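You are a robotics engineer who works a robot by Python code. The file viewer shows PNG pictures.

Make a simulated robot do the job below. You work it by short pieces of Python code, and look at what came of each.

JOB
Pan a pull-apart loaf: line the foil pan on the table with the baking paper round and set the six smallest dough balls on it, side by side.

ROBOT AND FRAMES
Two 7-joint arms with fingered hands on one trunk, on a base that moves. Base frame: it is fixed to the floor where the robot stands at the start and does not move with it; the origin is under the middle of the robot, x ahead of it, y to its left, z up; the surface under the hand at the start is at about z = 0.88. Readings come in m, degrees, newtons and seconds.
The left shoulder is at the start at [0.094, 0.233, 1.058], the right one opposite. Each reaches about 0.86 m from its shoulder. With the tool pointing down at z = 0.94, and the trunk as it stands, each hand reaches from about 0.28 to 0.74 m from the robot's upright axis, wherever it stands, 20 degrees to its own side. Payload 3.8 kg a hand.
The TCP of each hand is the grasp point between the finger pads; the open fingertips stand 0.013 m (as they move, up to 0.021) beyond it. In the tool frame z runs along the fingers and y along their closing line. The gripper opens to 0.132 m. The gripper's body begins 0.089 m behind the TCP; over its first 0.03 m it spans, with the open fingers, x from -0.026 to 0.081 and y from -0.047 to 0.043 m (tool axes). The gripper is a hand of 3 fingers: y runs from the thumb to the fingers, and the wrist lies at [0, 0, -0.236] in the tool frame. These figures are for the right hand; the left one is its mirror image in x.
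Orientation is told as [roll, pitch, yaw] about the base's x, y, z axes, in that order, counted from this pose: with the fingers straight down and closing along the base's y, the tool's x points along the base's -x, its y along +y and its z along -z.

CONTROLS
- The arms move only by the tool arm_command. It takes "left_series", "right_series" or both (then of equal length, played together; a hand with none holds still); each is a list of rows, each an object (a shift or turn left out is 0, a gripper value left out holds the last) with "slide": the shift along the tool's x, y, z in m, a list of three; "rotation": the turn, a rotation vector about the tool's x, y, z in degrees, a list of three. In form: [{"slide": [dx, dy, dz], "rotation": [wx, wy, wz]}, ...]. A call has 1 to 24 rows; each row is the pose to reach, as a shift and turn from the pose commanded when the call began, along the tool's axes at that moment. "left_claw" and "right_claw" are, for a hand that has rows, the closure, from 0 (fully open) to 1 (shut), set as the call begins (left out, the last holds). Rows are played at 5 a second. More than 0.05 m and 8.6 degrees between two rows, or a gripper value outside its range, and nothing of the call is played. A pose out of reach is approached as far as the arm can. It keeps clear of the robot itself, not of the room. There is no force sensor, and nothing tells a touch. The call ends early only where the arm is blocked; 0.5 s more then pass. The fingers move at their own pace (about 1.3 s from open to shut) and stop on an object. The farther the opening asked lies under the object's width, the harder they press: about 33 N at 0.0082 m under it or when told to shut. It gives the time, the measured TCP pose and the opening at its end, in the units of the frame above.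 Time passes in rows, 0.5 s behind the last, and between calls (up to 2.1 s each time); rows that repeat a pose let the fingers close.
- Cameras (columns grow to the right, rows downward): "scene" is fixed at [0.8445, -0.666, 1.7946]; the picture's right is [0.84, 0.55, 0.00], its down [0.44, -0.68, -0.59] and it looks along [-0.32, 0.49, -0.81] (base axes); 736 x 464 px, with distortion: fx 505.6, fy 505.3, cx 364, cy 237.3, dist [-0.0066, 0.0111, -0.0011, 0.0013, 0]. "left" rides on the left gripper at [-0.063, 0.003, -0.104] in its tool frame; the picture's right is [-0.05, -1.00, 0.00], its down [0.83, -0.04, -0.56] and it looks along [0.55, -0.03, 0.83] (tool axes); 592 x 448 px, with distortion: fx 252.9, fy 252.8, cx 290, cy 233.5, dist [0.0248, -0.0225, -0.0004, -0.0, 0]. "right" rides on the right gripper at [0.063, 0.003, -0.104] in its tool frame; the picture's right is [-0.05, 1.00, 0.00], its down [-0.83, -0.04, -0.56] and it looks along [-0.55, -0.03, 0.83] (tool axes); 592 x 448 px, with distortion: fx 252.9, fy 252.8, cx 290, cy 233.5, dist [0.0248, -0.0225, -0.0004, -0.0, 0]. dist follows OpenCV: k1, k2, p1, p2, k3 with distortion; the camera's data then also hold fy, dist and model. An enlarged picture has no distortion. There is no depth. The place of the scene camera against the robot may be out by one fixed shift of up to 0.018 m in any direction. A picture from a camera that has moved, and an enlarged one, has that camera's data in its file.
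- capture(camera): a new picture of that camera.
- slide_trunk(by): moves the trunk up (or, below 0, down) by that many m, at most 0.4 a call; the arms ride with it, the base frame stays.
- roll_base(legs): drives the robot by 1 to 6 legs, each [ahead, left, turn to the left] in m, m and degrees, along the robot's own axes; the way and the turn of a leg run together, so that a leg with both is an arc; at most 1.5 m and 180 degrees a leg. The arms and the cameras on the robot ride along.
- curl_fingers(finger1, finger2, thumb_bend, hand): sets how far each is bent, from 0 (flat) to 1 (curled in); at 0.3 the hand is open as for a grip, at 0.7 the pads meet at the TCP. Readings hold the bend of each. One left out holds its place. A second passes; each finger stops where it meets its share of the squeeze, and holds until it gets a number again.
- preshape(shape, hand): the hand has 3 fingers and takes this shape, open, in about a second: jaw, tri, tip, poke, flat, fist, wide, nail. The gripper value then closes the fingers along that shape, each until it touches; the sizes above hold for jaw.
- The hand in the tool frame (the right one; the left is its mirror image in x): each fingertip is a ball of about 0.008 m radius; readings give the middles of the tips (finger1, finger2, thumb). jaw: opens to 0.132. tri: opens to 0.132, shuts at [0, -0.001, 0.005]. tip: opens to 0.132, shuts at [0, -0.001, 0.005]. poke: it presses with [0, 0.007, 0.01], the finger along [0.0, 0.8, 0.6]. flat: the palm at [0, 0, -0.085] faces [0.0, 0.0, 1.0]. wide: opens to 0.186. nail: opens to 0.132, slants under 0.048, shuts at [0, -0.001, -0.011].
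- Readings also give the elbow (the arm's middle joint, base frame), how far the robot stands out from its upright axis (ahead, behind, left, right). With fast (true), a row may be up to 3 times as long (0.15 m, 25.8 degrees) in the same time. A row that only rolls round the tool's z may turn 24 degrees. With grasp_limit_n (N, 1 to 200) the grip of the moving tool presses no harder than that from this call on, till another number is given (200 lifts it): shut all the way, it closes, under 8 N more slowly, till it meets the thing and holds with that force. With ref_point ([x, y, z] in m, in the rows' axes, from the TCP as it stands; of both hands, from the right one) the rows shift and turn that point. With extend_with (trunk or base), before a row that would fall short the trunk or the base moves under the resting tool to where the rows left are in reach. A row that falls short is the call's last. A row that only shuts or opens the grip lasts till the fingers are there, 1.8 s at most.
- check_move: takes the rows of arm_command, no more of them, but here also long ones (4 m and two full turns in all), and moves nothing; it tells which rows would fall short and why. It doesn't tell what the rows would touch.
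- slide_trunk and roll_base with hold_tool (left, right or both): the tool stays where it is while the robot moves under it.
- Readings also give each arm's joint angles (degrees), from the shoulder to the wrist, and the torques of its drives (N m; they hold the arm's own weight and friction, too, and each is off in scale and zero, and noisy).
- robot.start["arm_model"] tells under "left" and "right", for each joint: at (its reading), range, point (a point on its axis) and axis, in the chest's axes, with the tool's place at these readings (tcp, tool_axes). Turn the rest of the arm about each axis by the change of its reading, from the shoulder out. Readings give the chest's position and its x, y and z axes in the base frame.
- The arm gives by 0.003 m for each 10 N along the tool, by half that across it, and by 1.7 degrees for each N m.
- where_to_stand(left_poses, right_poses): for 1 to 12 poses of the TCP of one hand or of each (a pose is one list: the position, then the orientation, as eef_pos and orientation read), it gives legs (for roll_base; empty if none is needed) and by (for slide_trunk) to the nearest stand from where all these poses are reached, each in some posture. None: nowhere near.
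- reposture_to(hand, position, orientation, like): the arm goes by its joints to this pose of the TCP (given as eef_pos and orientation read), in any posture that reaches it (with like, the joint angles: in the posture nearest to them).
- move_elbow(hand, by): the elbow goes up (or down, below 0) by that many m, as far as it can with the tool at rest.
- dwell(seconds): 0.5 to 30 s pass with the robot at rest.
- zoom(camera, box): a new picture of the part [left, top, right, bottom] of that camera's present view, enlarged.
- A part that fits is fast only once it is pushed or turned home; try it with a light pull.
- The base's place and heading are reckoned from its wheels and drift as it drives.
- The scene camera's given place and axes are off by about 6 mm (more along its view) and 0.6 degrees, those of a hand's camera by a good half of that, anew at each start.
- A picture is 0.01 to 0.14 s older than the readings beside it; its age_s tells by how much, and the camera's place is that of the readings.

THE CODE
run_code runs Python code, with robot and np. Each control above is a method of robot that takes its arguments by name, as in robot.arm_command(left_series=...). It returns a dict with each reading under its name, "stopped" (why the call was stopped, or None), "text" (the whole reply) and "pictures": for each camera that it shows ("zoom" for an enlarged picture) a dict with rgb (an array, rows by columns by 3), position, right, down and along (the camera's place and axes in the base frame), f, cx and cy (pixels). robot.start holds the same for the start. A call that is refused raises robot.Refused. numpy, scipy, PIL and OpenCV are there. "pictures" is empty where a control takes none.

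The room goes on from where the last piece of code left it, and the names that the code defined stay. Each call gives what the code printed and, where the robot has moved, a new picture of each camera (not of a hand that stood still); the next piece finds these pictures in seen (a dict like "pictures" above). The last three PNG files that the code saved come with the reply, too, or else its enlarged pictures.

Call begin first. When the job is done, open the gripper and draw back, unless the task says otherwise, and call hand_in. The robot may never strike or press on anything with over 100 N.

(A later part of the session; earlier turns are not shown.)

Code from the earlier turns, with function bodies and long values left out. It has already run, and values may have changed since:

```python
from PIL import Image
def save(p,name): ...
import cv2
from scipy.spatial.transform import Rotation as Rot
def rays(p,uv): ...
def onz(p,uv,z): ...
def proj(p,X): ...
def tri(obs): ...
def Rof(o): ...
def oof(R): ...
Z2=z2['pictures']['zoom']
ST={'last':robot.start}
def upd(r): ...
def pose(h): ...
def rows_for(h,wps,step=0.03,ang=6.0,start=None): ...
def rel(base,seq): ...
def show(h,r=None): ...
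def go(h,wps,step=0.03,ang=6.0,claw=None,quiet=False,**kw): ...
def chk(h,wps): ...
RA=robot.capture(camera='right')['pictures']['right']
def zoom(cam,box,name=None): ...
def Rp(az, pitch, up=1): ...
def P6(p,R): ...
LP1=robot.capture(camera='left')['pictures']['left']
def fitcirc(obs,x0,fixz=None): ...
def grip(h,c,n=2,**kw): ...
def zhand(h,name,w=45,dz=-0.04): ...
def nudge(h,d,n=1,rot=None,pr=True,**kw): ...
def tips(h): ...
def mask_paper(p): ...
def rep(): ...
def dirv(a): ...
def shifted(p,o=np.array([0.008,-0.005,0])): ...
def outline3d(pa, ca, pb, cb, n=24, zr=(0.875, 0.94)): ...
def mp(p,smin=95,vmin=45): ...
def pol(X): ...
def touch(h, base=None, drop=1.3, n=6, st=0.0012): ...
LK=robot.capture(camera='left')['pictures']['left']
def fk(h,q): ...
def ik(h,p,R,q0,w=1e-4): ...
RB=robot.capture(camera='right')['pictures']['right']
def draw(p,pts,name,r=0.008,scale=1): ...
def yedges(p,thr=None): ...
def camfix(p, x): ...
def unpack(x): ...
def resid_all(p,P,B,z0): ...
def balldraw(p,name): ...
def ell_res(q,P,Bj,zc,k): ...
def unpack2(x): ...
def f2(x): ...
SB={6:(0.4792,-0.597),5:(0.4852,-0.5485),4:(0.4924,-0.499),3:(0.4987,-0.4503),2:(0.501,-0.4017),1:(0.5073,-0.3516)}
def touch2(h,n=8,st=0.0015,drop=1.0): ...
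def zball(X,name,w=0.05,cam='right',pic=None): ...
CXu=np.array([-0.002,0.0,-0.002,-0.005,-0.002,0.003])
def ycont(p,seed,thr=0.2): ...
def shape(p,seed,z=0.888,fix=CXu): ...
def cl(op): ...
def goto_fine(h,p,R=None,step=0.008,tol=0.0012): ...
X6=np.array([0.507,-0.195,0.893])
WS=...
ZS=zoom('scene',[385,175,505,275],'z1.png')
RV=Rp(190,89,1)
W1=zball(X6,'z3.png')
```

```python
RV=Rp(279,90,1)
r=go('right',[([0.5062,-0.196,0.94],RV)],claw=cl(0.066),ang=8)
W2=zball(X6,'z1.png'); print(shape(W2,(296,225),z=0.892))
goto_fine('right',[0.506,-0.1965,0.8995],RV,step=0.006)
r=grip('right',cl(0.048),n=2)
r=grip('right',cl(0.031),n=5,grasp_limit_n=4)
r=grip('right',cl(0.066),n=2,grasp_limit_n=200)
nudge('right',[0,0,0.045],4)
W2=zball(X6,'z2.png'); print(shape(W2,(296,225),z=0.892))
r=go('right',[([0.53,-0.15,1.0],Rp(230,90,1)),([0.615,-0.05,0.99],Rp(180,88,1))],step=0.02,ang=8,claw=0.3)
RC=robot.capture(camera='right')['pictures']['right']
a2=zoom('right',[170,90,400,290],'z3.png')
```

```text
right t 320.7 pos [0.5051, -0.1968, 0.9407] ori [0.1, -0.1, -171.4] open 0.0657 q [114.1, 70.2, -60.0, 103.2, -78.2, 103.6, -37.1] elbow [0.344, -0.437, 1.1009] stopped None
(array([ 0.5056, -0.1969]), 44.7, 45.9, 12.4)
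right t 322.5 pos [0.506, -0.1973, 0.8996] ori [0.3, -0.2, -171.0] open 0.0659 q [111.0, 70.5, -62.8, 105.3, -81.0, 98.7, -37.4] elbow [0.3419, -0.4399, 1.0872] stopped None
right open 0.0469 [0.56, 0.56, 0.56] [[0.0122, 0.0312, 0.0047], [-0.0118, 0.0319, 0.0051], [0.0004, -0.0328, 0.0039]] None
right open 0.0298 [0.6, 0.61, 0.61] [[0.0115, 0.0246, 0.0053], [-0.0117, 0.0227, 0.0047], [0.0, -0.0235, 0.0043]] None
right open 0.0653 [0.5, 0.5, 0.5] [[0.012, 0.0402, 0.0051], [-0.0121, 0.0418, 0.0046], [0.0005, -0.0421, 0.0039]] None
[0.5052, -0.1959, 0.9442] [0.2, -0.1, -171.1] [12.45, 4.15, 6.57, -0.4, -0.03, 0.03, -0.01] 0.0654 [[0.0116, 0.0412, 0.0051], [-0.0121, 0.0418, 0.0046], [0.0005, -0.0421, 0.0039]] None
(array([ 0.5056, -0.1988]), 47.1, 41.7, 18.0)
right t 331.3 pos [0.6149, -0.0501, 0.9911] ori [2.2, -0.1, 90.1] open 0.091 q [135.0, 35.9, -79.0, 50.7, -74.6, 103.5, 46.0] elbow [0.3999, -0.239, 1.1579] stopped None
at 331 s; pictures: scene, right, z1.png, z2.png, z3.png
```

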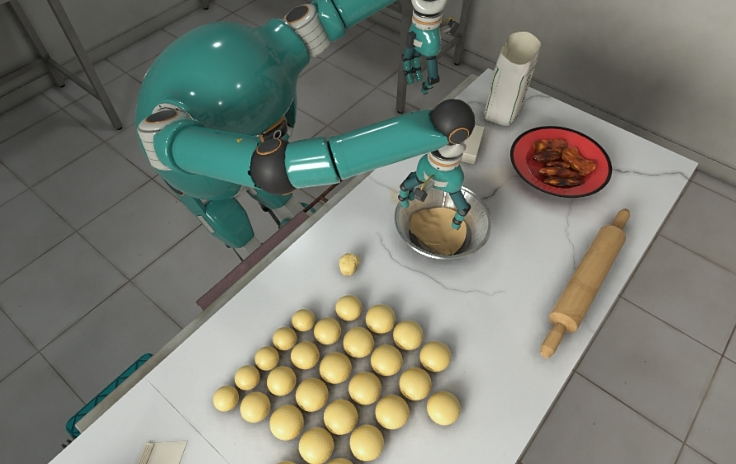

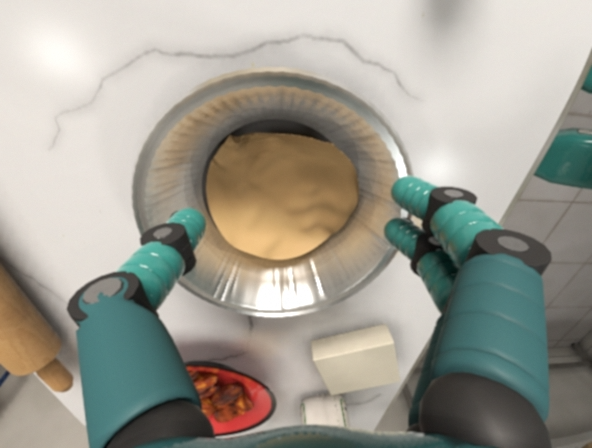

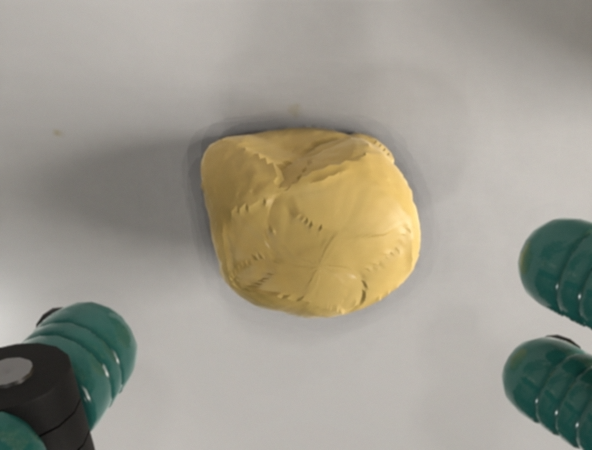

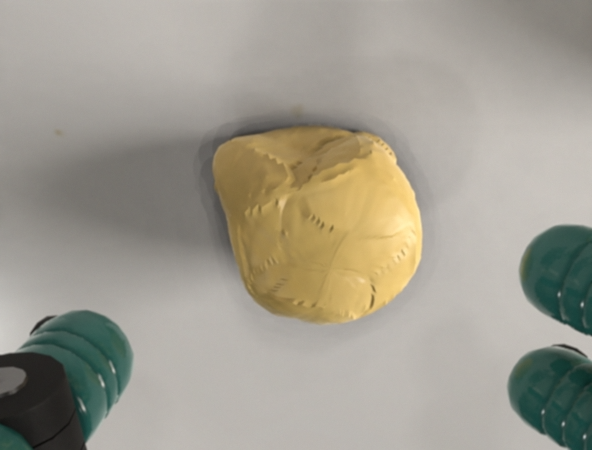

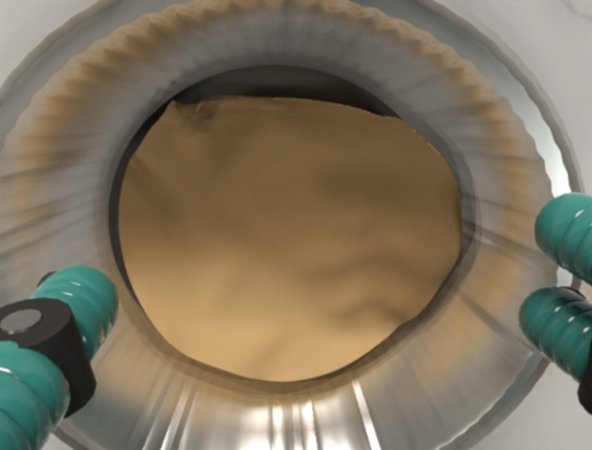

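```python
def unwrap(p,c,zr=0.937,rr=0.097,rb=0.069):
    th=np.radians(np.arange(-180,180,0.25)); s=np.linspace(0,1.08,70)
    T,S=np.meshgrid(th,s); Rr=rb+(rr-rb)*S; Zz=0.882+(zr-0.882)*S
    X=np.stack([c[0]+Rr*np.cos(T),c[1]+Rr*np.sin(T),Zz],-1).reshape(-1,3)
    uv=proj(p,X).reshape(T.shape+(2,)).astype(np.float32)
    return cv2.remap(np.asarray(p['rgb']).astype(np.uint8),uv[...,0],uv[...,1],cv2.INTER_CUBIC)[::-1]
ZSn=zoom('scene',[385,175,505,275])
rows=[unwrap(Z2,(0.6343,-0.028)),unwrap(ZS,(0.6205,-0.0122)),unwrap(camfix(RB,CXu),(0.6385,-0.028)),unwrap(camfix(RC,CXu),(0.626,-0.012)),unwrap(LP1,(0.6412,-0.029)),unwrap(LK,(0.6415,-0.024))]
im=np.concatenate([cv2.resize(r_,None,fx=1,fy=1.6) for r_ in rows],0).copy()
for k in range(0,1440,120): cv2.line(im,(k,0),(k,8),(255,0,0),1); cv2.putText(im,str(k//4-180),(k+2,18),cv2.FONT_HERSHEY_SIMPLEX,0.4,(255,0,0))
Image.fromarray(im).save('z1.png')
print('rim',fitcirc([(camfix(RC,CXu),[(133,195),(411,195),(272,68),(275,318),(165,115),(385,120),(210,298),(345,296)])],[0.64,-0.03,0.1,0.935],0.935))
```

```text
rim (array([ 0.6257, -0.0125,  0.0986]), np.float64(0.004978610256422045))
at 331 s; pictures: z1.png
```

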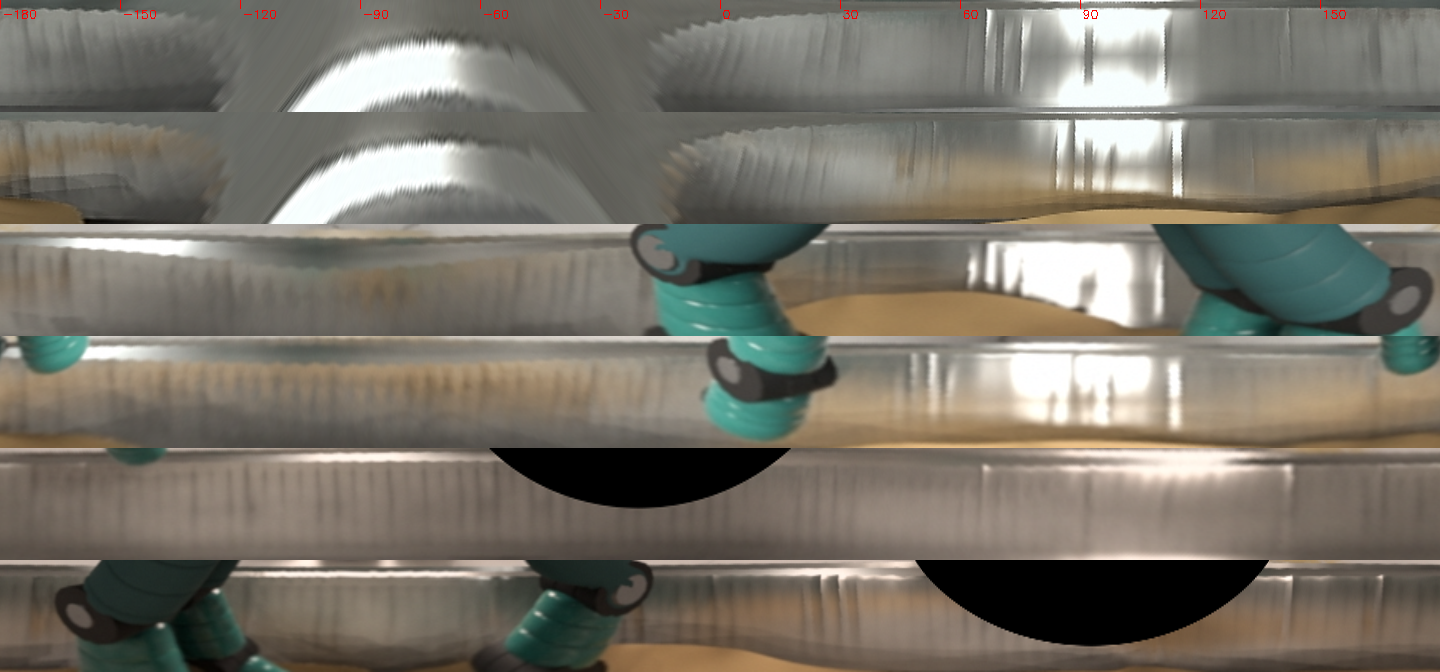

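```python
def tool_pt(uv,xp):
    p={'position':np.array([0.063,0.003,-0.104]),'right':np.array([-0.05,1,0.0]),'down':np.array([-0.83,-0.04,-0.556]),'along':np.array([-0.555,-0.03,0.831]),'f':252.9,'fy':252.8,'cx':290,'cy':233.5,'dist':RA['dist']}
    p=camfix(p,np.array([-0.003,0,-0.002,-0.005,-0.002,0.003]))
    d=rays(p,uv)[0]; return (p['position']+d*(xp-p['position'][0])/d[0])[1:]
for nm,pts in [('0.132',[(135,233),(114,283),(479,195),(507,243)]),('0.0906',[(163,233),(100,290),(452,194),(513,243)]),('0.0625',[(190,231),(116,284),(424,193),(492,239)]),('0.037',[(215,229),(135,277),(396,192),(468,235)])]:
    print(nm,tool_pt(pts[0],0.0105),tool_pt(pts[1],0.012),tool_pt(pts[2],0.022),tool_pt(pts[3],0.023))
```

```text
0.132 [-0.0656 -0.0207] [-0.0559 -0.0506] [ 0.0639 -0.0243] [ 0.0532 -0.0533]
0.0906 [-0.0538 -0.0217] [-0.0585 -0.0533] [ 0.0556 -0.0225] [ 0.0546 -0.0534]
0.0625 [-0.0431 -0.0211] [-0.055  -0.0511] [ 0.0466 -0.0206] [ 0.0507 -0.0513]
0.037 [-0.0332 -0.0204] [-0.0507 -0.0484] [ 0.0372 -0.0186] [ 0.0458 -0.0491]
at 331 s; pictures: none, as the robot has not moved
```

```python
MB=[(0.5663,-0.2815),(0.5597,-0.3448),(0.5537,-0.4073),(0.5475,-0.4695),(0.5388,-0.5309)]
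def clear(b,az,obst,op=0.052):
    d=dirv(az)[:2]; n=np.array([-d[1],d[0]]); h=op/2+0.0083; b=np.array(b)
    T=[b-h*d,b+h*d+0.012*n,b+h*d-0.012*n]
    return min(np.linalg.norm(t-np.array(o[:2]))-o[2]-0.0085 for t in T for o in obst)
for k in (5,4,3,2,1):
    ob=[SB[j]+(0.0228,) for j in range(1,k)]+[m+(0.0268,) for m in MB]
    c=np.array([clear(SB[k],az,ob) for az in range(360)]); o=np.argsort(-c)
    a1=o[0]; a2=[a for a in o if abs((a-a1+180)%360-180)>90][0]
    print(k,a1,round(c[a1],4),a2,round(c[a2],4))
def pick_pre(k,az,op=0.054):
    b=SB[k]; R=Rp(az,90,1); p,_=pose('right')
    go('right',[([p[0],p[1],max(p[2],0.985)],None),([b[0],b[1],0.97],R)],step=0.035,ang=8,claw=cl(op),grasp_limit_n=200,quiet=True)
    goto_fine('right',[b[0],b[1],0.932],R,step=0.012)
    return zoom('right',[170,90,420,290],'z1.png')
a=pick_pre(5,148)
```

```text
5 150 0.0066 311 0.0066
4 182 -0.0002 28 -0.0047
3 204 0.0022 34 -0.0038
2 220 0.0029 129 -0.0069
1 92 0.0147 252 0.0138
right t 337.2 pos [0.4855, -0.549, 0.9325] ori [0.1, 0.1, 57.8] open 0.054 q [110.8, 103.4, -77.0, 79.0, -76.4, 95.3, 34.5] elbow [0.1866, -0.5329, 1.1341] stopped None
at 337 s; pictures: scene, right, z1.png
```

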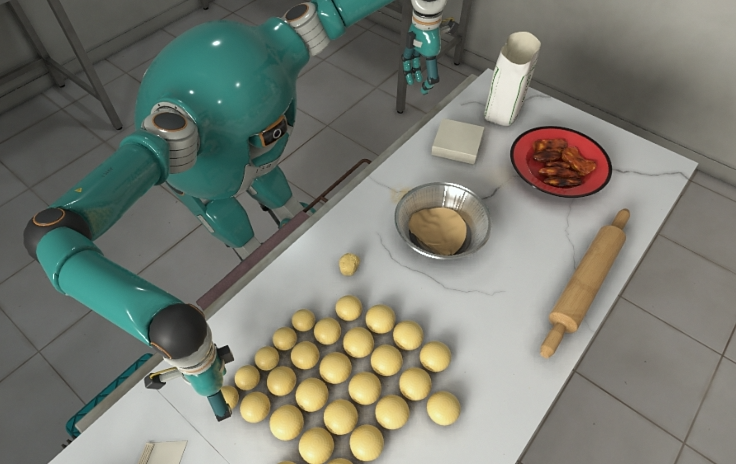

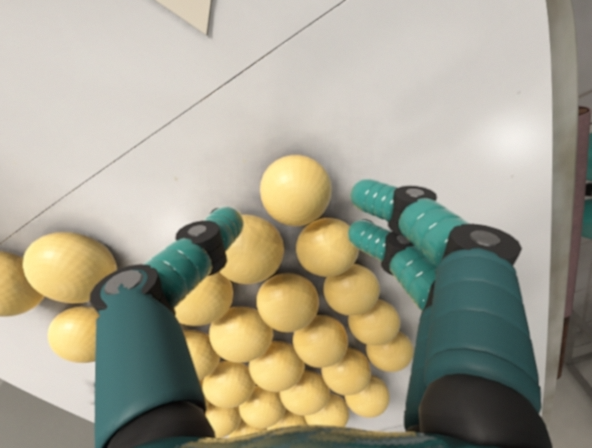

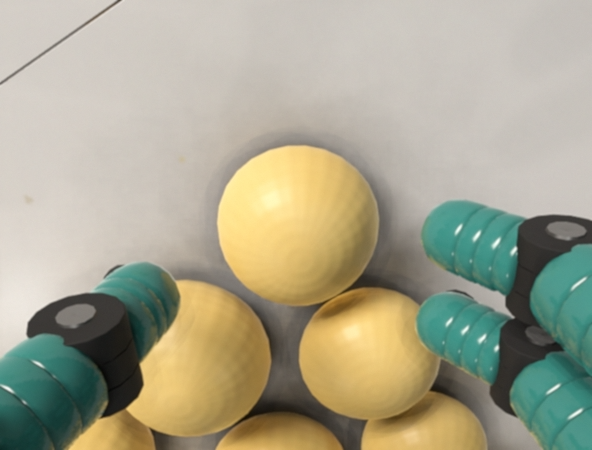

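```python
print(onz(camfix(a,CXu),(298,225),0.893),SB[5])
def pick_do(k,op=0.035,b=None):
    b=SB[k] if b is None else b
    goto_fine('right',[b[0],b[1],0.8965],step=0.006); print(tips('right'),ST['last']['right_joint torques'])
    a=zoom('right',[190,130,410,300],'z1.png')
    grip('right',cl(op),n=5,grasp_limit_n=2.0)
    a=zoom('right',[190,130,410,300],'z2.png')
    nudge('right',[0,0,0.016],5)
    a=zoom('right',[190,130,410,300],'z3.png')
pick_do(5)
```

```text
[ 0.4851 -0.5479  0.893 ] (0.4852, -0.5485)
right t 339.0 pos [0.4844, -0.5493, 0.8952] ori [0.1, 0.1, 57.8] open 0.054 q [106.6, 103.7, -78.6, 81.1, -75.6, 89.4, 34.9] elbow [0.1891, -0.5336, 1.1288] stopped None
[[ 0.4483 -0.5406  0.8907]
 [ 0.4612 -0.5208  0.8905]
 [ 0.5144 -0.5688  0.8903]] [7.21, 5.04, 6.4, -0.61, -0.01, -0.03, 0.02]
right open 0.0341 [0.6, 0.59, 0.6] [[0.0119, 0.0248, 0.0056], [-0.012, 0.0257, 0.0051], [0.0004, -0.0251, 0.0037]] None
[0.4873, -0.5505, 0.912] [0.1, 0.1, 57.8] [7.93, 4.38, 6.59, -0.94, -0.06, 0.06, 0.0] 0.0335 [[0.0119, 0.0248, 0.0056], [-0.0118, 0.0243, 0.0047], [0.0004, -0.0251, 0.0037]] None
at 343 s; pictures: scene, right, z1.png, z2.png, z3.png
```

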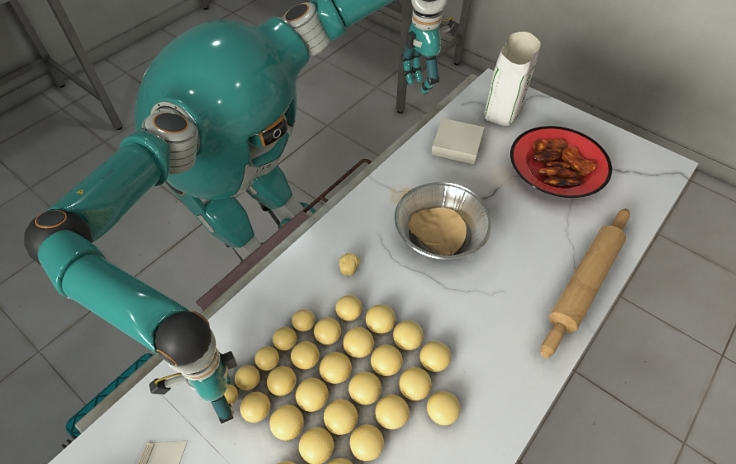

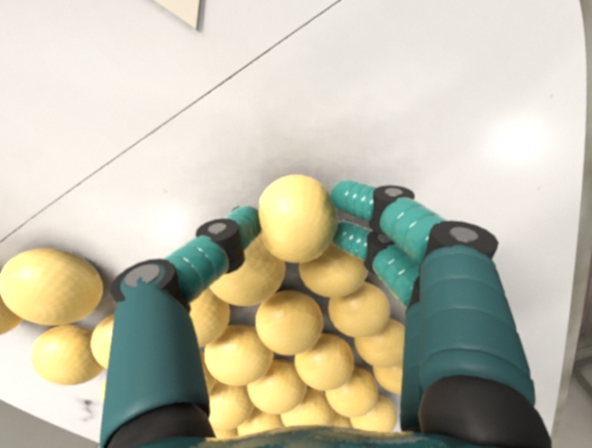

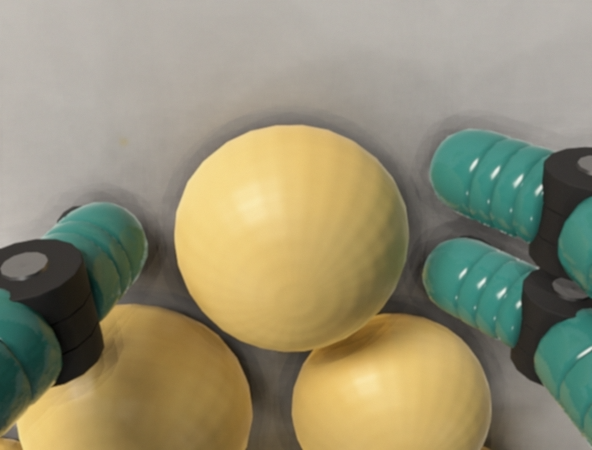

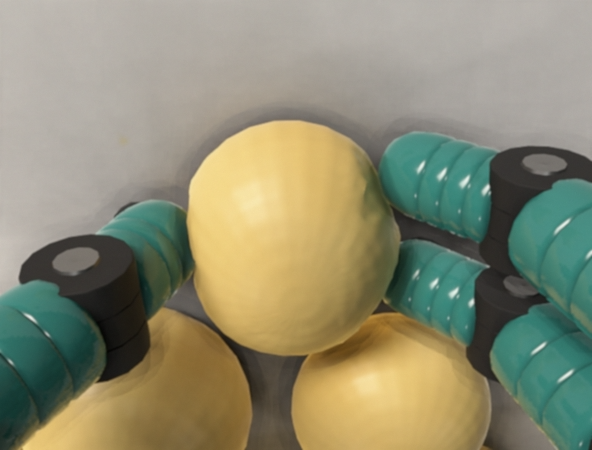

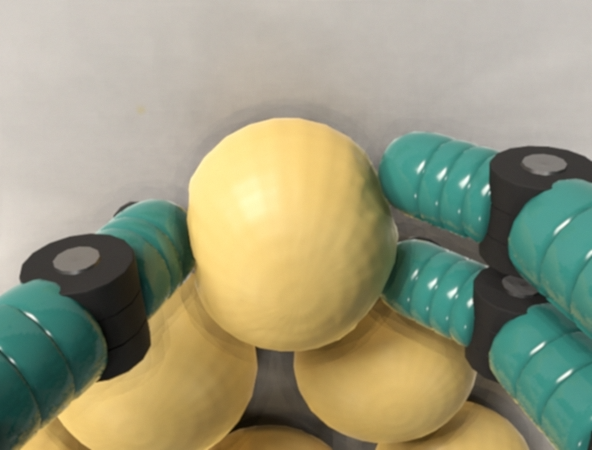

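```python
PC=np.array([0.6272,-0.0112,0.882])
def ringpt(th,r,z): return np.array([PC[0]+r*np.cos(np.radians(th)),PC[1]+r*np.sin(np.radians(th)),z])
p,_=pose('right')
wp=[([p[0]-0.01,p[1],0.955],None),([0.45,-0.42,0.96],Rp(200,90,1)),([0.47,-0.27,0.98],Rp(280,90,1)),([0.56,-0.12,0.99],Rp(357,90,1)),(ringpt(260,0.028,0.98),Rp(357,90,1)),(ringpt(260,0.028,0.935),None)]
r=chk('right',wp)
if 'every row' in r['text']:
    r=go('right',wp[:5],step=0.025,ang=8)
    r=go('right',wp[5:],step=0.01)
a=zoom('right',[150,60,450,330],'z1.png')
ZS=zoom('scene',[385,170,505,275],'z2.png')
```

```text
right hand would fall short: row 11, 12, 13, 14, 15 (row 11: joint 1, 7 at its end (1 is at the shoulder); short by 0.008 m and 68.0 degrees; another posture of the arm reaches the last pose; with extend_with the robot looks for a place from which the rows are in reach)
right fingertips at the last pose, as now bent (base frame): [[0.644, -0.026, 0.928], [0.643, -0.05, 0.928], [0.592, -0.036, 0.929]]
at 343 s; pictures: scene, z1.png, z2.png
```

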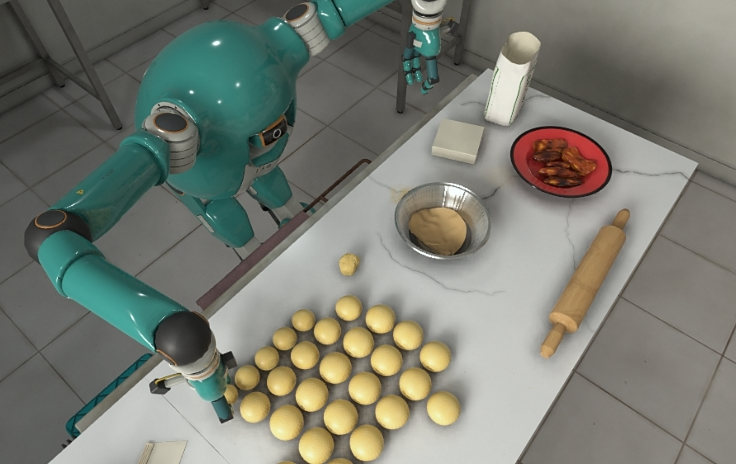

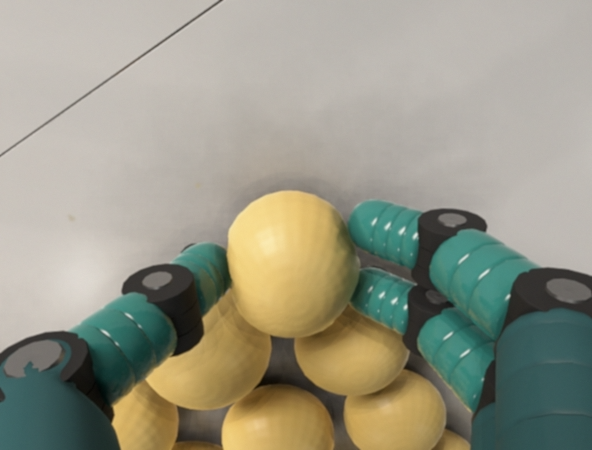

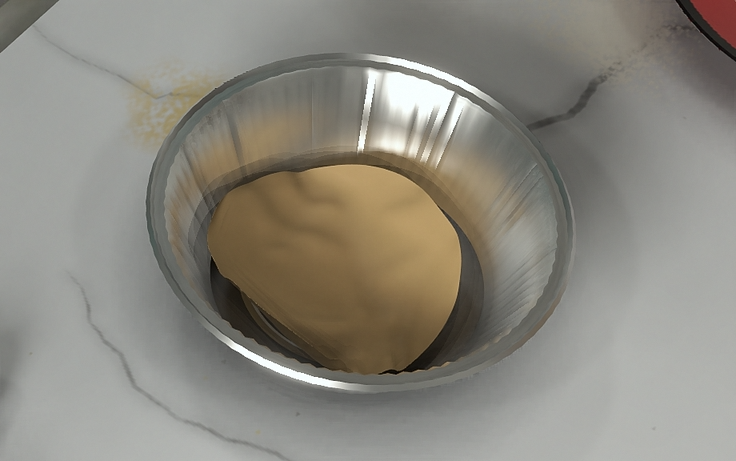

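```python
r=go('right',wp[:3],step=0.025,ang=8)
r=chk('right',wp[3:])
if 'every row' in r['text']:
    r=go('right',wp[3:5],step=0.025,ang=8)
    r=go('right',wp[5:],step=0.01)
a=zoom('right',[150,60,450,330],'z1.png')
ZS=zoom('scene',[385,170,505,275],'z2.png')
```

```text
right t 346.8 pos [0.4682, -0.2692, 0.9793] ori [0.2, 0.0, -169.6] open 0.0333 q [118.8, 85.5, -65.4, 109.7, -71.0, 101.9, -45.8] elbow [0.2777, -0.4874, 1.1412] stopped None
every row is in reach
right fingertips at the last pose, as now bent (base frame): [[0.647, -0.028, 0.929], [0.646, -0.052, 0.929], [0.597, -0.037, 0.93]]
right t 350.2 pos [0.6214, -0.0391, 0.9796] ori [0.0, -0.1, -93.4] open 0.0333 q [130.2, 34.0, -74.0, 52.0, -81.3, 102.0, -128.8] elbow [0.4058, -0.2337, 1.1479] stopped None
right t 351.6 pos [0.6222, -0.0374, 0.9338] ori [0.1, -0.1, -93.4] open 0.0333 q [126.0, 34.6, -74.8, 56.1, -82.8, 97.9, -126.9] elbow [0.4096, -0.2444, 1.1269] stopped None
at 352 s; pictures: scene, right, z1.png, z2.png
```

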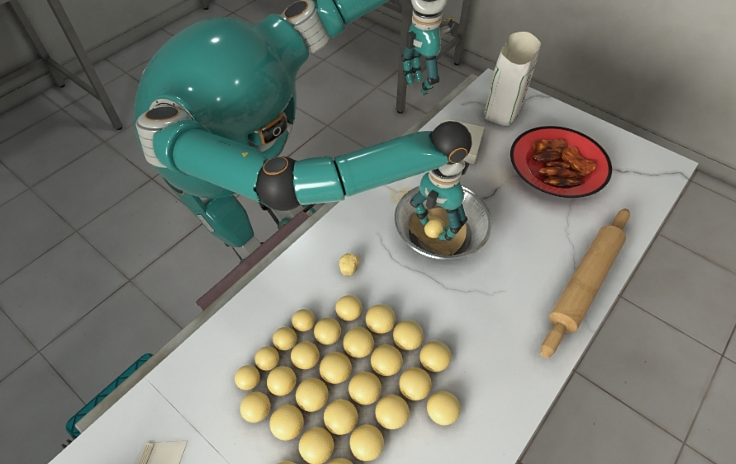

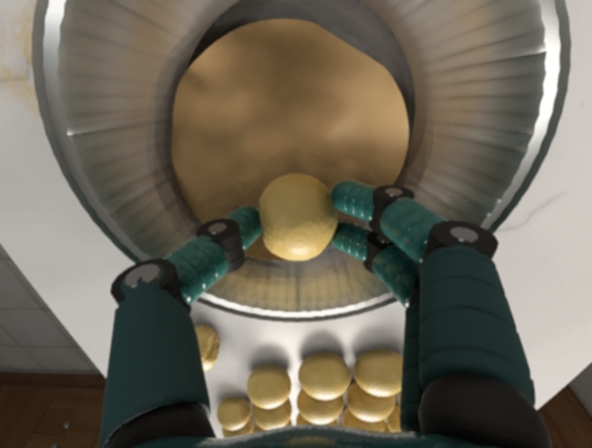

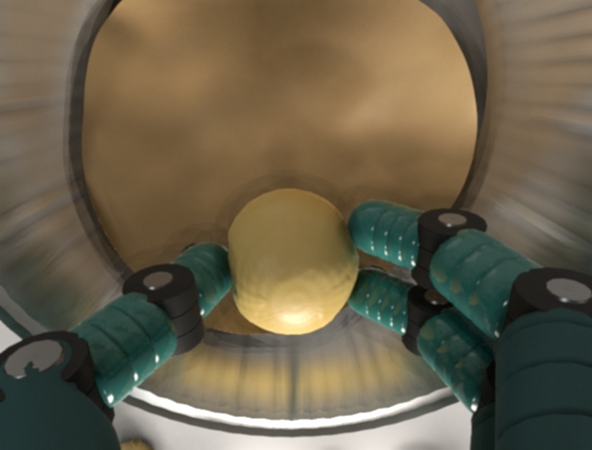

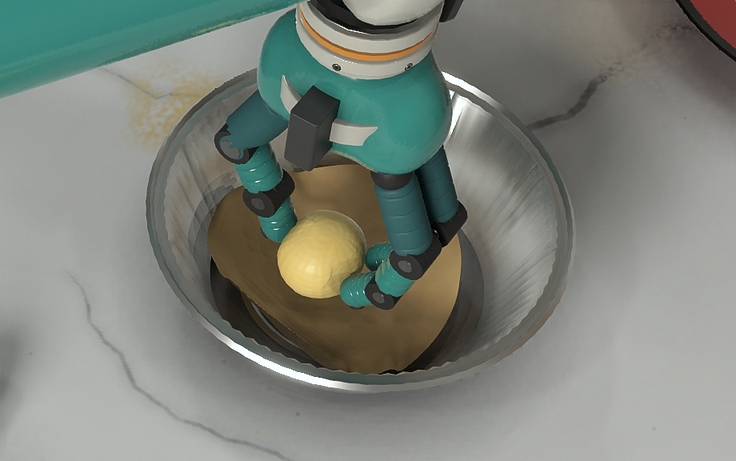

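```python
Rn=robot.capture(camera='right')['pictures']['right']
print('rim',fitcirc([(camfix(Rn,CXu),[(32,60),(571,60),(300,322),(65,175),(541,175),(35,5),(563,5)])],[0.64,-0.03,0.1,0.935],0.935))
r=go('right',[(ringpt(260,0.029,0.917),None)],step=0.005)
ZS=zoom('scene',[385,170,505,275],'z1.png')
r=go('right',[(ringpt(260,0.037,0.907),None)],step=0.004)
ZS=zoom('scene',[385,170,505,275],'z2.png')
```

```text
rim (array([ 0.628 , -0.0126,  0.1002]), np.float64(0.0016075598032680022))
right t 352.7 pos [0.6224, -0.0395, 0.9185] ori [0.1, -0.1, -93.4] open 0.0333 q [124.4, 35.3, -75.1, 58.0, -83.4, 96.4, -126.2] elbow [0.4082, -0.2507, 1.1182] stopped None
right t 354.0 pos [0.6205, -0.0471, 0.9061] ori [0.2, -0.2, -93.3] open 0.0333 q [123.0, 36.9, -75.3, 60.5, -83.8, 95.3, -125.7] elbow [0.4142, -0.2588, 1.1131] stopped None
at 354 s; pictures: scene, right, z1.png, z2.png
```

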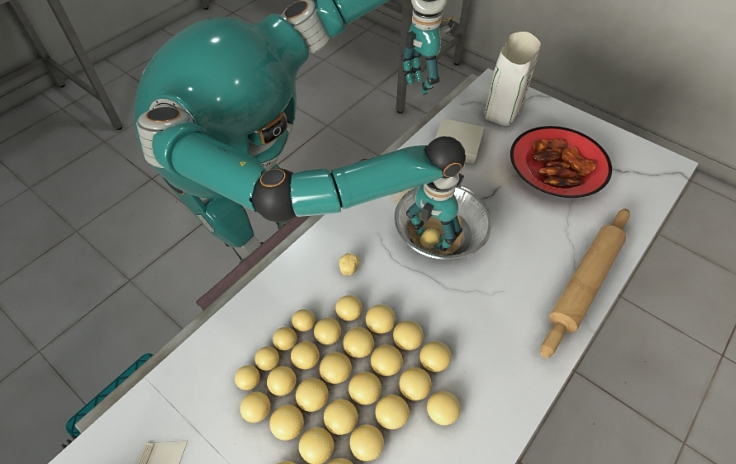

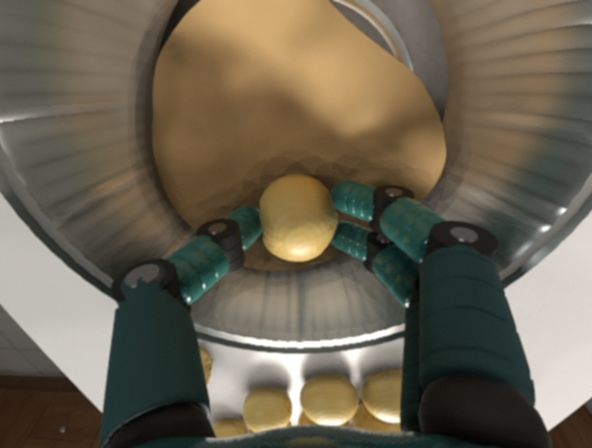

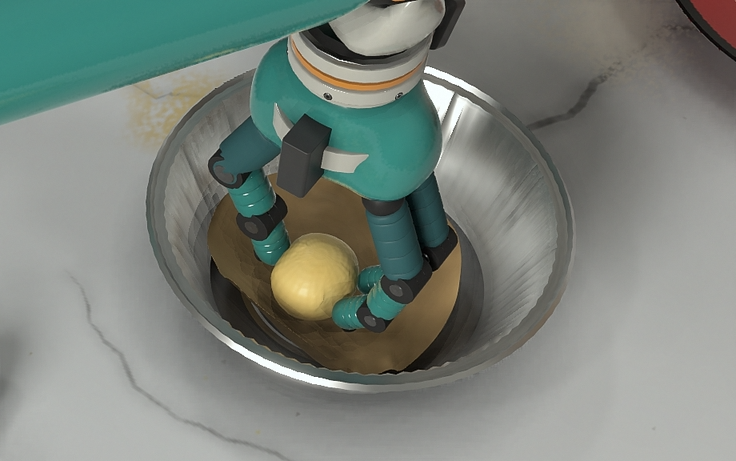

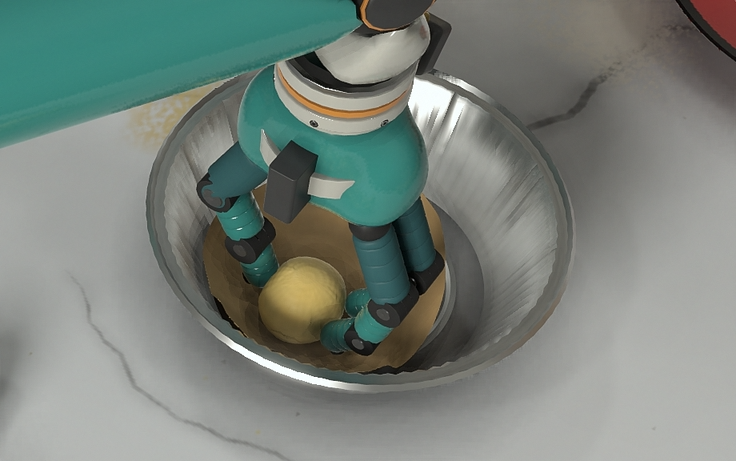

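```python
PC=np.array([0.6272,-0.0122,0.882])
r=go('right',[(ringpt(260,0.043,0.9005),None)],step=0.003); print(tips('right'),r['right_joint torques'])
ZS=zoom('scene',[385,170,505,275],'z1.png')
def release(op=0.05):
    grip('right',cl(op),n=3,grasp_limit_n=200)
    nudge('right',[0,0,0.035],7,pr=False)
release()
r=go('right',[(ringpt(260,0.03,0.985),None)],step=0.015)
ZS=zoom('scene',[385,170,505,275],'z2.png')
a=zoom('right',[170,10,420,240],'z3.png')
```

```text
right t 355.0 pos [0.622, -0.0546, 0.9] ori [0.2, -0.2, -93.3] open 0.0333 q [122.2, 38.1, -75.3, 62.0, -84.0, 94.8, -125.6] elbow [0.412, -0.2668, 1.1086] stopped None
[[ 0.6475 -0.0442  0.8944]
 [ 0.6456 -0.0678  0.8954]
 [ 0.5973 -0.0529  0.8958]] [16.13, 4.8, 5.58, 0.16, -0.07, 0.0, 0.07]
right open 0.0503 [0.55, 0.55, 0.55] [[0.0128, 0.0334, 0.006], [-0.0122, 0.0338, 0.0047], [0.0001, -0.0348, 0.0045]] None
right t 359.9 pos [0.6221, -0.0425, 0.9843] ori [0.1, -0.2, -93.3] open 0.0498 q [130.4, 34.2, -73.5, 51.3, -81.7, 102.7, -129.6] elbow [0.4066, -0.2344, 1.1513] stopped None
at 360 s; pictures: scene, right, z1.png, z2.png, z3.png
```

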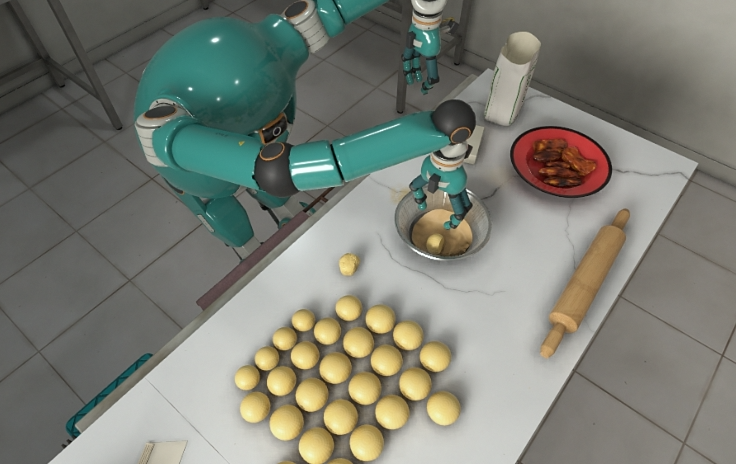

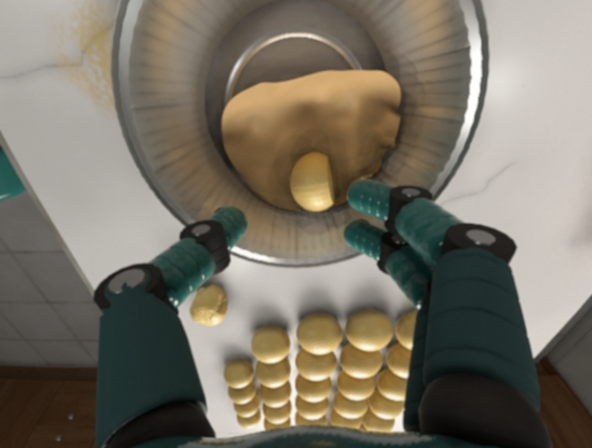

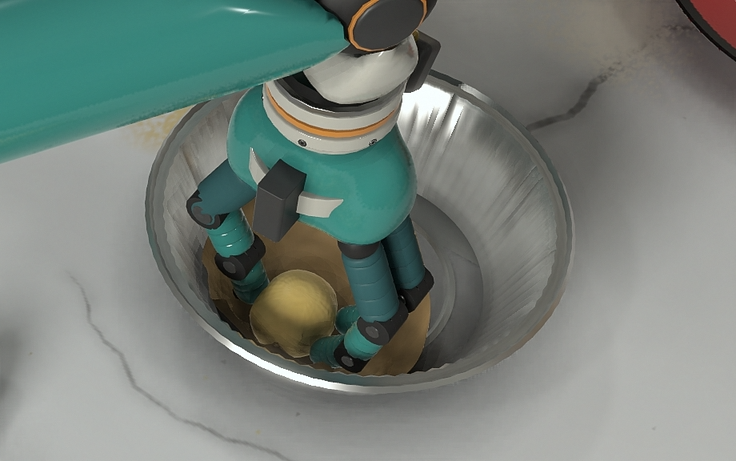

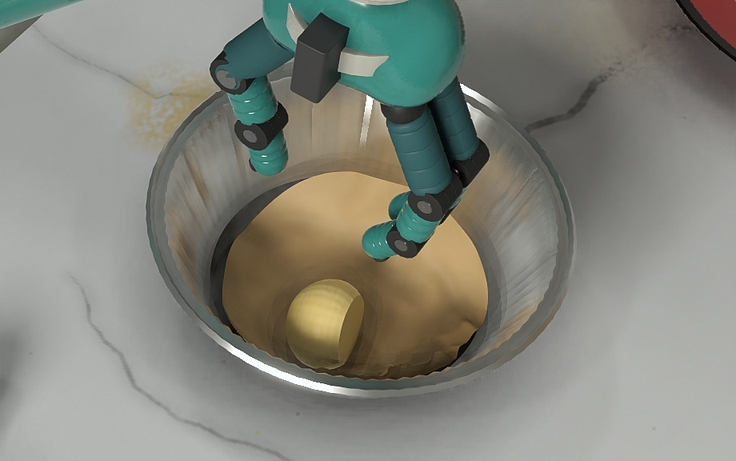

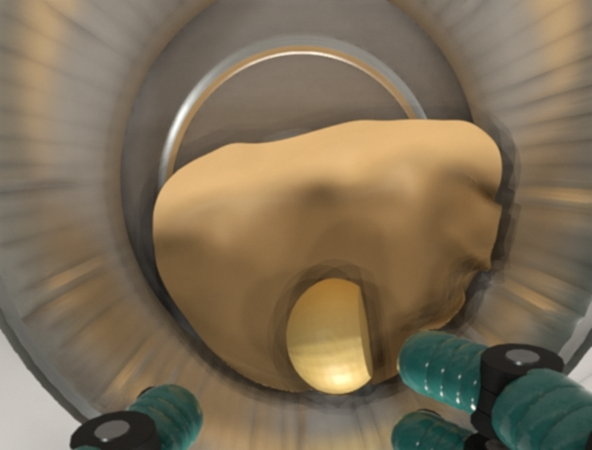

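```python
ZA1=a
r=upd(robot.dwell(seconds=2))
ZS=zoom('scene',[400,195,480,265],'z1.png')
r=go('right',[(ringpt(260,0.03,0.995),Rp(270,90,1))],ang=8,claw=0.3)
R1=robot.capture(camera='right')['pictures']['right']
ZA2=zoom('right',[150,50,430,290],'z2.png')
r=go('right',[([0.615,-0.06,0.995],Rp(180,88,1))],ang=8)
ZA3=zoom('right',[160,80,420,300],'z3.png')
```

```text
right t 364.4 pos [0.622, -0.044, 0.9946] ori [0.0, -0.1, 180.0] open 0.0915 q [133.8, 34.5, -78.6, 49.8, -76.7, 101.7, -44.0] elbow [0.3983, -0.2288, 1.1639] stopped None
right t 367.3 pos [0.616, -0.0584, 0.9949] ori [1.8, 0.0, 90.2] open 0.0915 q [134.9, 37.2, -82.5, 52.0, -72.3, 101.3, 45.2] elbow [0.4, -0.2477, 1.1695] stopped None
at 367 s; pictures: scene, right, z1.png, z2.png, z3.png
```

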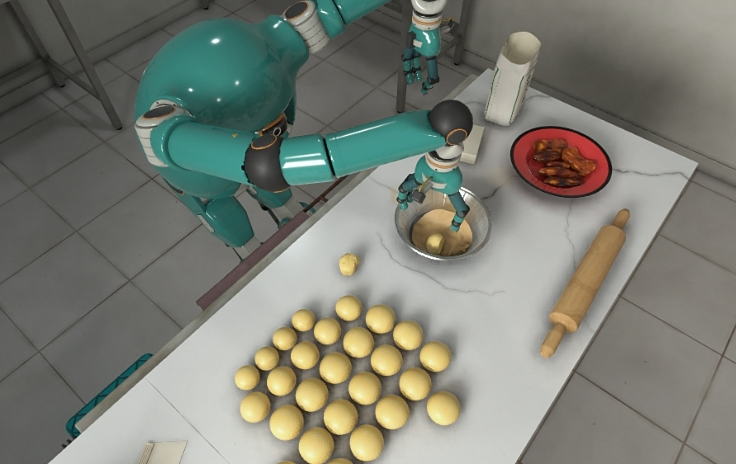

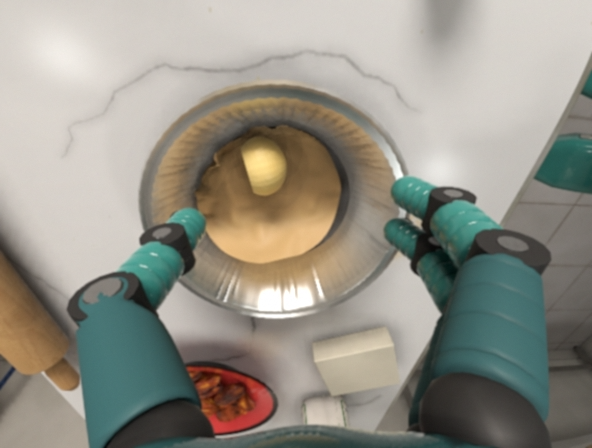

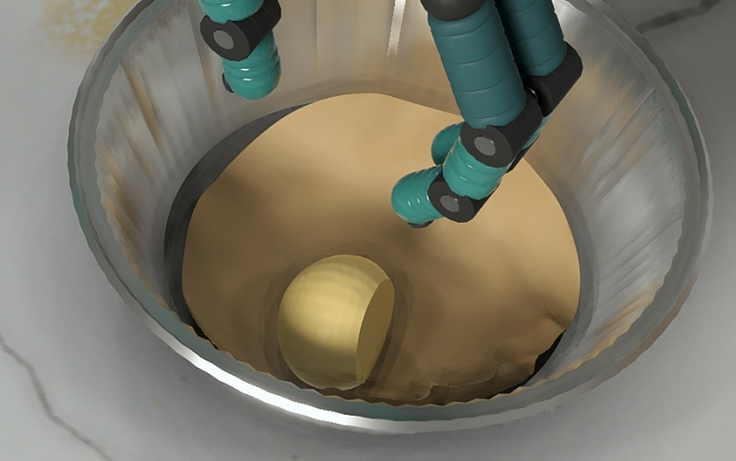

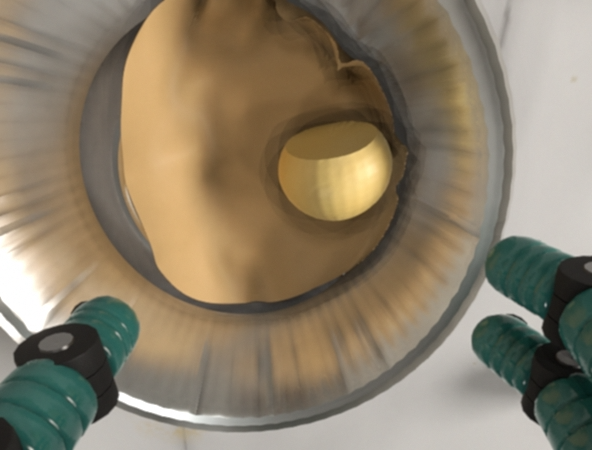

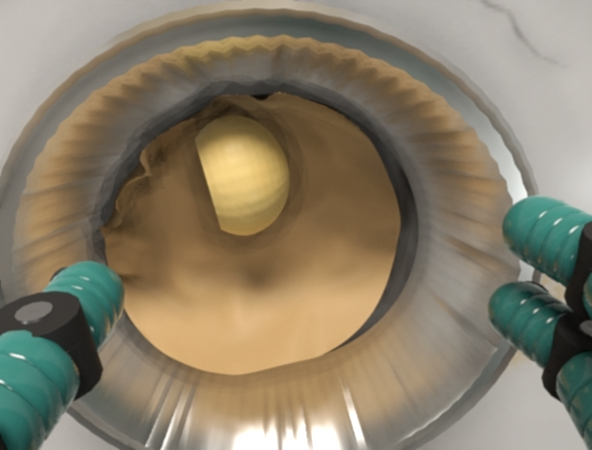

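```python
P1,P2,P3=[camfix(p,CXu) for p in (ZA1,ZA2,ZA3)]
print('ball',tri([(P1,(332,336)),(P2,(335,170)),(P3,(243,176))]))
print('base edge',onz(P3,[(196,140),(222,230)],0.91),onz(P1,[(362,285),(373,375)],0.91))
out3=np.array([(125,310),(150,342),(185,365),(235,375),(285,368),(330,351),(365,318),(388,275),(400,230),(395,185),(375,145),(340,115),(285,93),(225,95),(185,122),(145,148),(118,195),(104,232)],float)
out1=np.array([(154,215),(162,185),(185,163),(230,145),(285,140),(345,123),(410,119),(465,122),(492,138),(502,170),(502,205),(492,262),(465,300),(420,340),(370,385),(300,393),(260,383),(210,350),(175,305),(158,260)],float)
out2=np.array([(165,0),(140,25),(124,70),(120,130),(128,190),(150,245),(165,280),(200,302),(265,302),(315,290),(360,260),(392,220),(406,155),(380,85),(340,50),(300,5)],float)
for l,m in zip(outline3d(P3,out3,P1,out1,n=100,zr=(0.872,0.95)),outline3d(P3,out3,P2,out2,n=100,zr=(0.872,0.95))): print([pol(X) for X in l],[pol(X) for X in m])
print('rim',fitcirc([(camfix(R1,CXu),[(392,120),(355,35),(340,245),(260,280),(165,262),(385,190)])],[0.64,-0.03,0.1,0.935],0.935))
```

```text
ball (array([ 0.637 , -0.0565,  0.9028]), [0.0010039165890066374, 0.0008611409762400619, 0.0013465394547318512])
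base edge [[ 0.6504 -0.0725  0.91  ]
 [ 0.6458 -0.0372  0.91  ]] [[ 0.6495 -0.0349  0.91  ]
 [ 0.6529 -0.0716  0.91  ]]
[(12, 0.069, 0.021), (-15, 0.053, 0.064)] [(10, 0.068, 0.024)]
[(22, 0.06, 0.034)] [(21, 0.059, 0.037)]
[(34, 0.047, 0.047)] [(32, 0.045, 0.05)]
[(58, 0.034, 0.053)] [(56, 0.031, 0.056)]
[(95, 0.027, 0.052)] [(97, 0.022, 0.058)]
[(131, 0.033, 0.045)] []
[(153, 0.043, 0.031)] []
[] [(170, 0.052, 0.012)]
[] [(-172, 0.058, 0.002)]
[(-155, 0.062, -0.006)] [(-152, 0.062, 0.001)]
[(-134, 0.065, 0.002)] [(-134, 0.065, 0.001)]
[(-117, 0.068, 0.007)] [(-117, 0.068, 0.007)]
[(-98, 0.072, 0.012)] [(-98, 0.072, 0.012)]
[(-80, 0.073, 0.013)] [(-81, 0.074, 0.018)]
[(-67, 0.071, 0.022)] [(-68, 0.071, 0.027)]
[(-50, 0.071, 0.013)] []
[(-34, 0.07, 0.02)] [(-27, 0.072, 0.002), (-37, 0.07, 0.028), (-46, 0.069, 0.051), (-52, 0.07, 0.065)]
[(-21, 0.071, 0.024)] [(-23, 0.07, 0.029)]
rim (array([ 0.6297, -0.0029,  0.1021]), np.float64(0.0030314664878716563))
at 367 s; pictures: none, as the robot has not moved
```

```python
grip('right',0.97)
r=upd(robot.curl_fingers(finger1=0.69,finger2=0.69,thumb_bend=0.69,hand='right'))
RF=Rp(88,83,1)
th=np.array([0.602,-0.031,0.902]); ptcp=th-RF@np.array([0,-0.0105,0.004])
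wp=[(ptcp+[0,-0.004,0.085],Rp(88,86,1)),(ptcp+[0,-0.004,0.04],RF)]
r=chk('right',wp+[(ptcp,RF)])
if 'every row' in r['text']:
    r=go('right',wp,step=0.012,ang=7); print(tips('right'),r['right_joint torques'])
    a=robot.capture(camera='right')['pictures']['right']; save(a,'z1.png')
    r=go('right',[(ptcp+[0,0,0.01],RF)],step=0.005); print(tips('right'),r['right_joint torques'])
ZS=zoom('scene',[385,170,505,275],'z2.png')
```

```text
right open 0.0031 [0.69, 0.69, 0.69] [[0.012, 0.0086, 0.0049], [-0.0123, 0.0092, 0.0055], [0.0001, -0.0096, 0.0038]] None
every row is in reach
right fingertips at the last pose, as now bent (base frame): [[0.591, -0.011, 0.904], [0.615, -0.011, 0.904], [0.602, -0.032, 0.902]]
right t 376.2 pos [0.6027, -0.025, 0.9468] ori [6.9, 0.2, -2.3] open 0.0081 q [133.9, 41.6, -89.4, 65.8, -65.4, 85.3, 144.1] elbow [0.3973, -0.272, 1.1689] stopped None
[[ 0.5911 -0.0154  0.943 ]
 [ 0.616  -0.0149  0.943 ]
 [ 0.6023 -0.035   0.9419]] [16.01, 3.68, 5.87, -1.62, 0.06, -0.06, -0.01]
right t 377.6 pos [0.602, -0.022, 0.9175] ori [6.9, 0.2, -2.2] open 0.0081 q [131.6, 41.1, -90.1, 67.5, -66.8, 82.2, 145.1] elbow [0.403, -0.2722, 1.1517] stopped None
[[ 0.5903 -0.0124  0.9137]
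 [ 0.6153 -0.0119  0.9137]
 [ 0.6016 -0.032   0.9126]] [16.28, 4.05, 5.84, -1.25, 0.01, -0.12, 0.06]
at 378 s; pictures: scene, right, z1.png, z2.png
```

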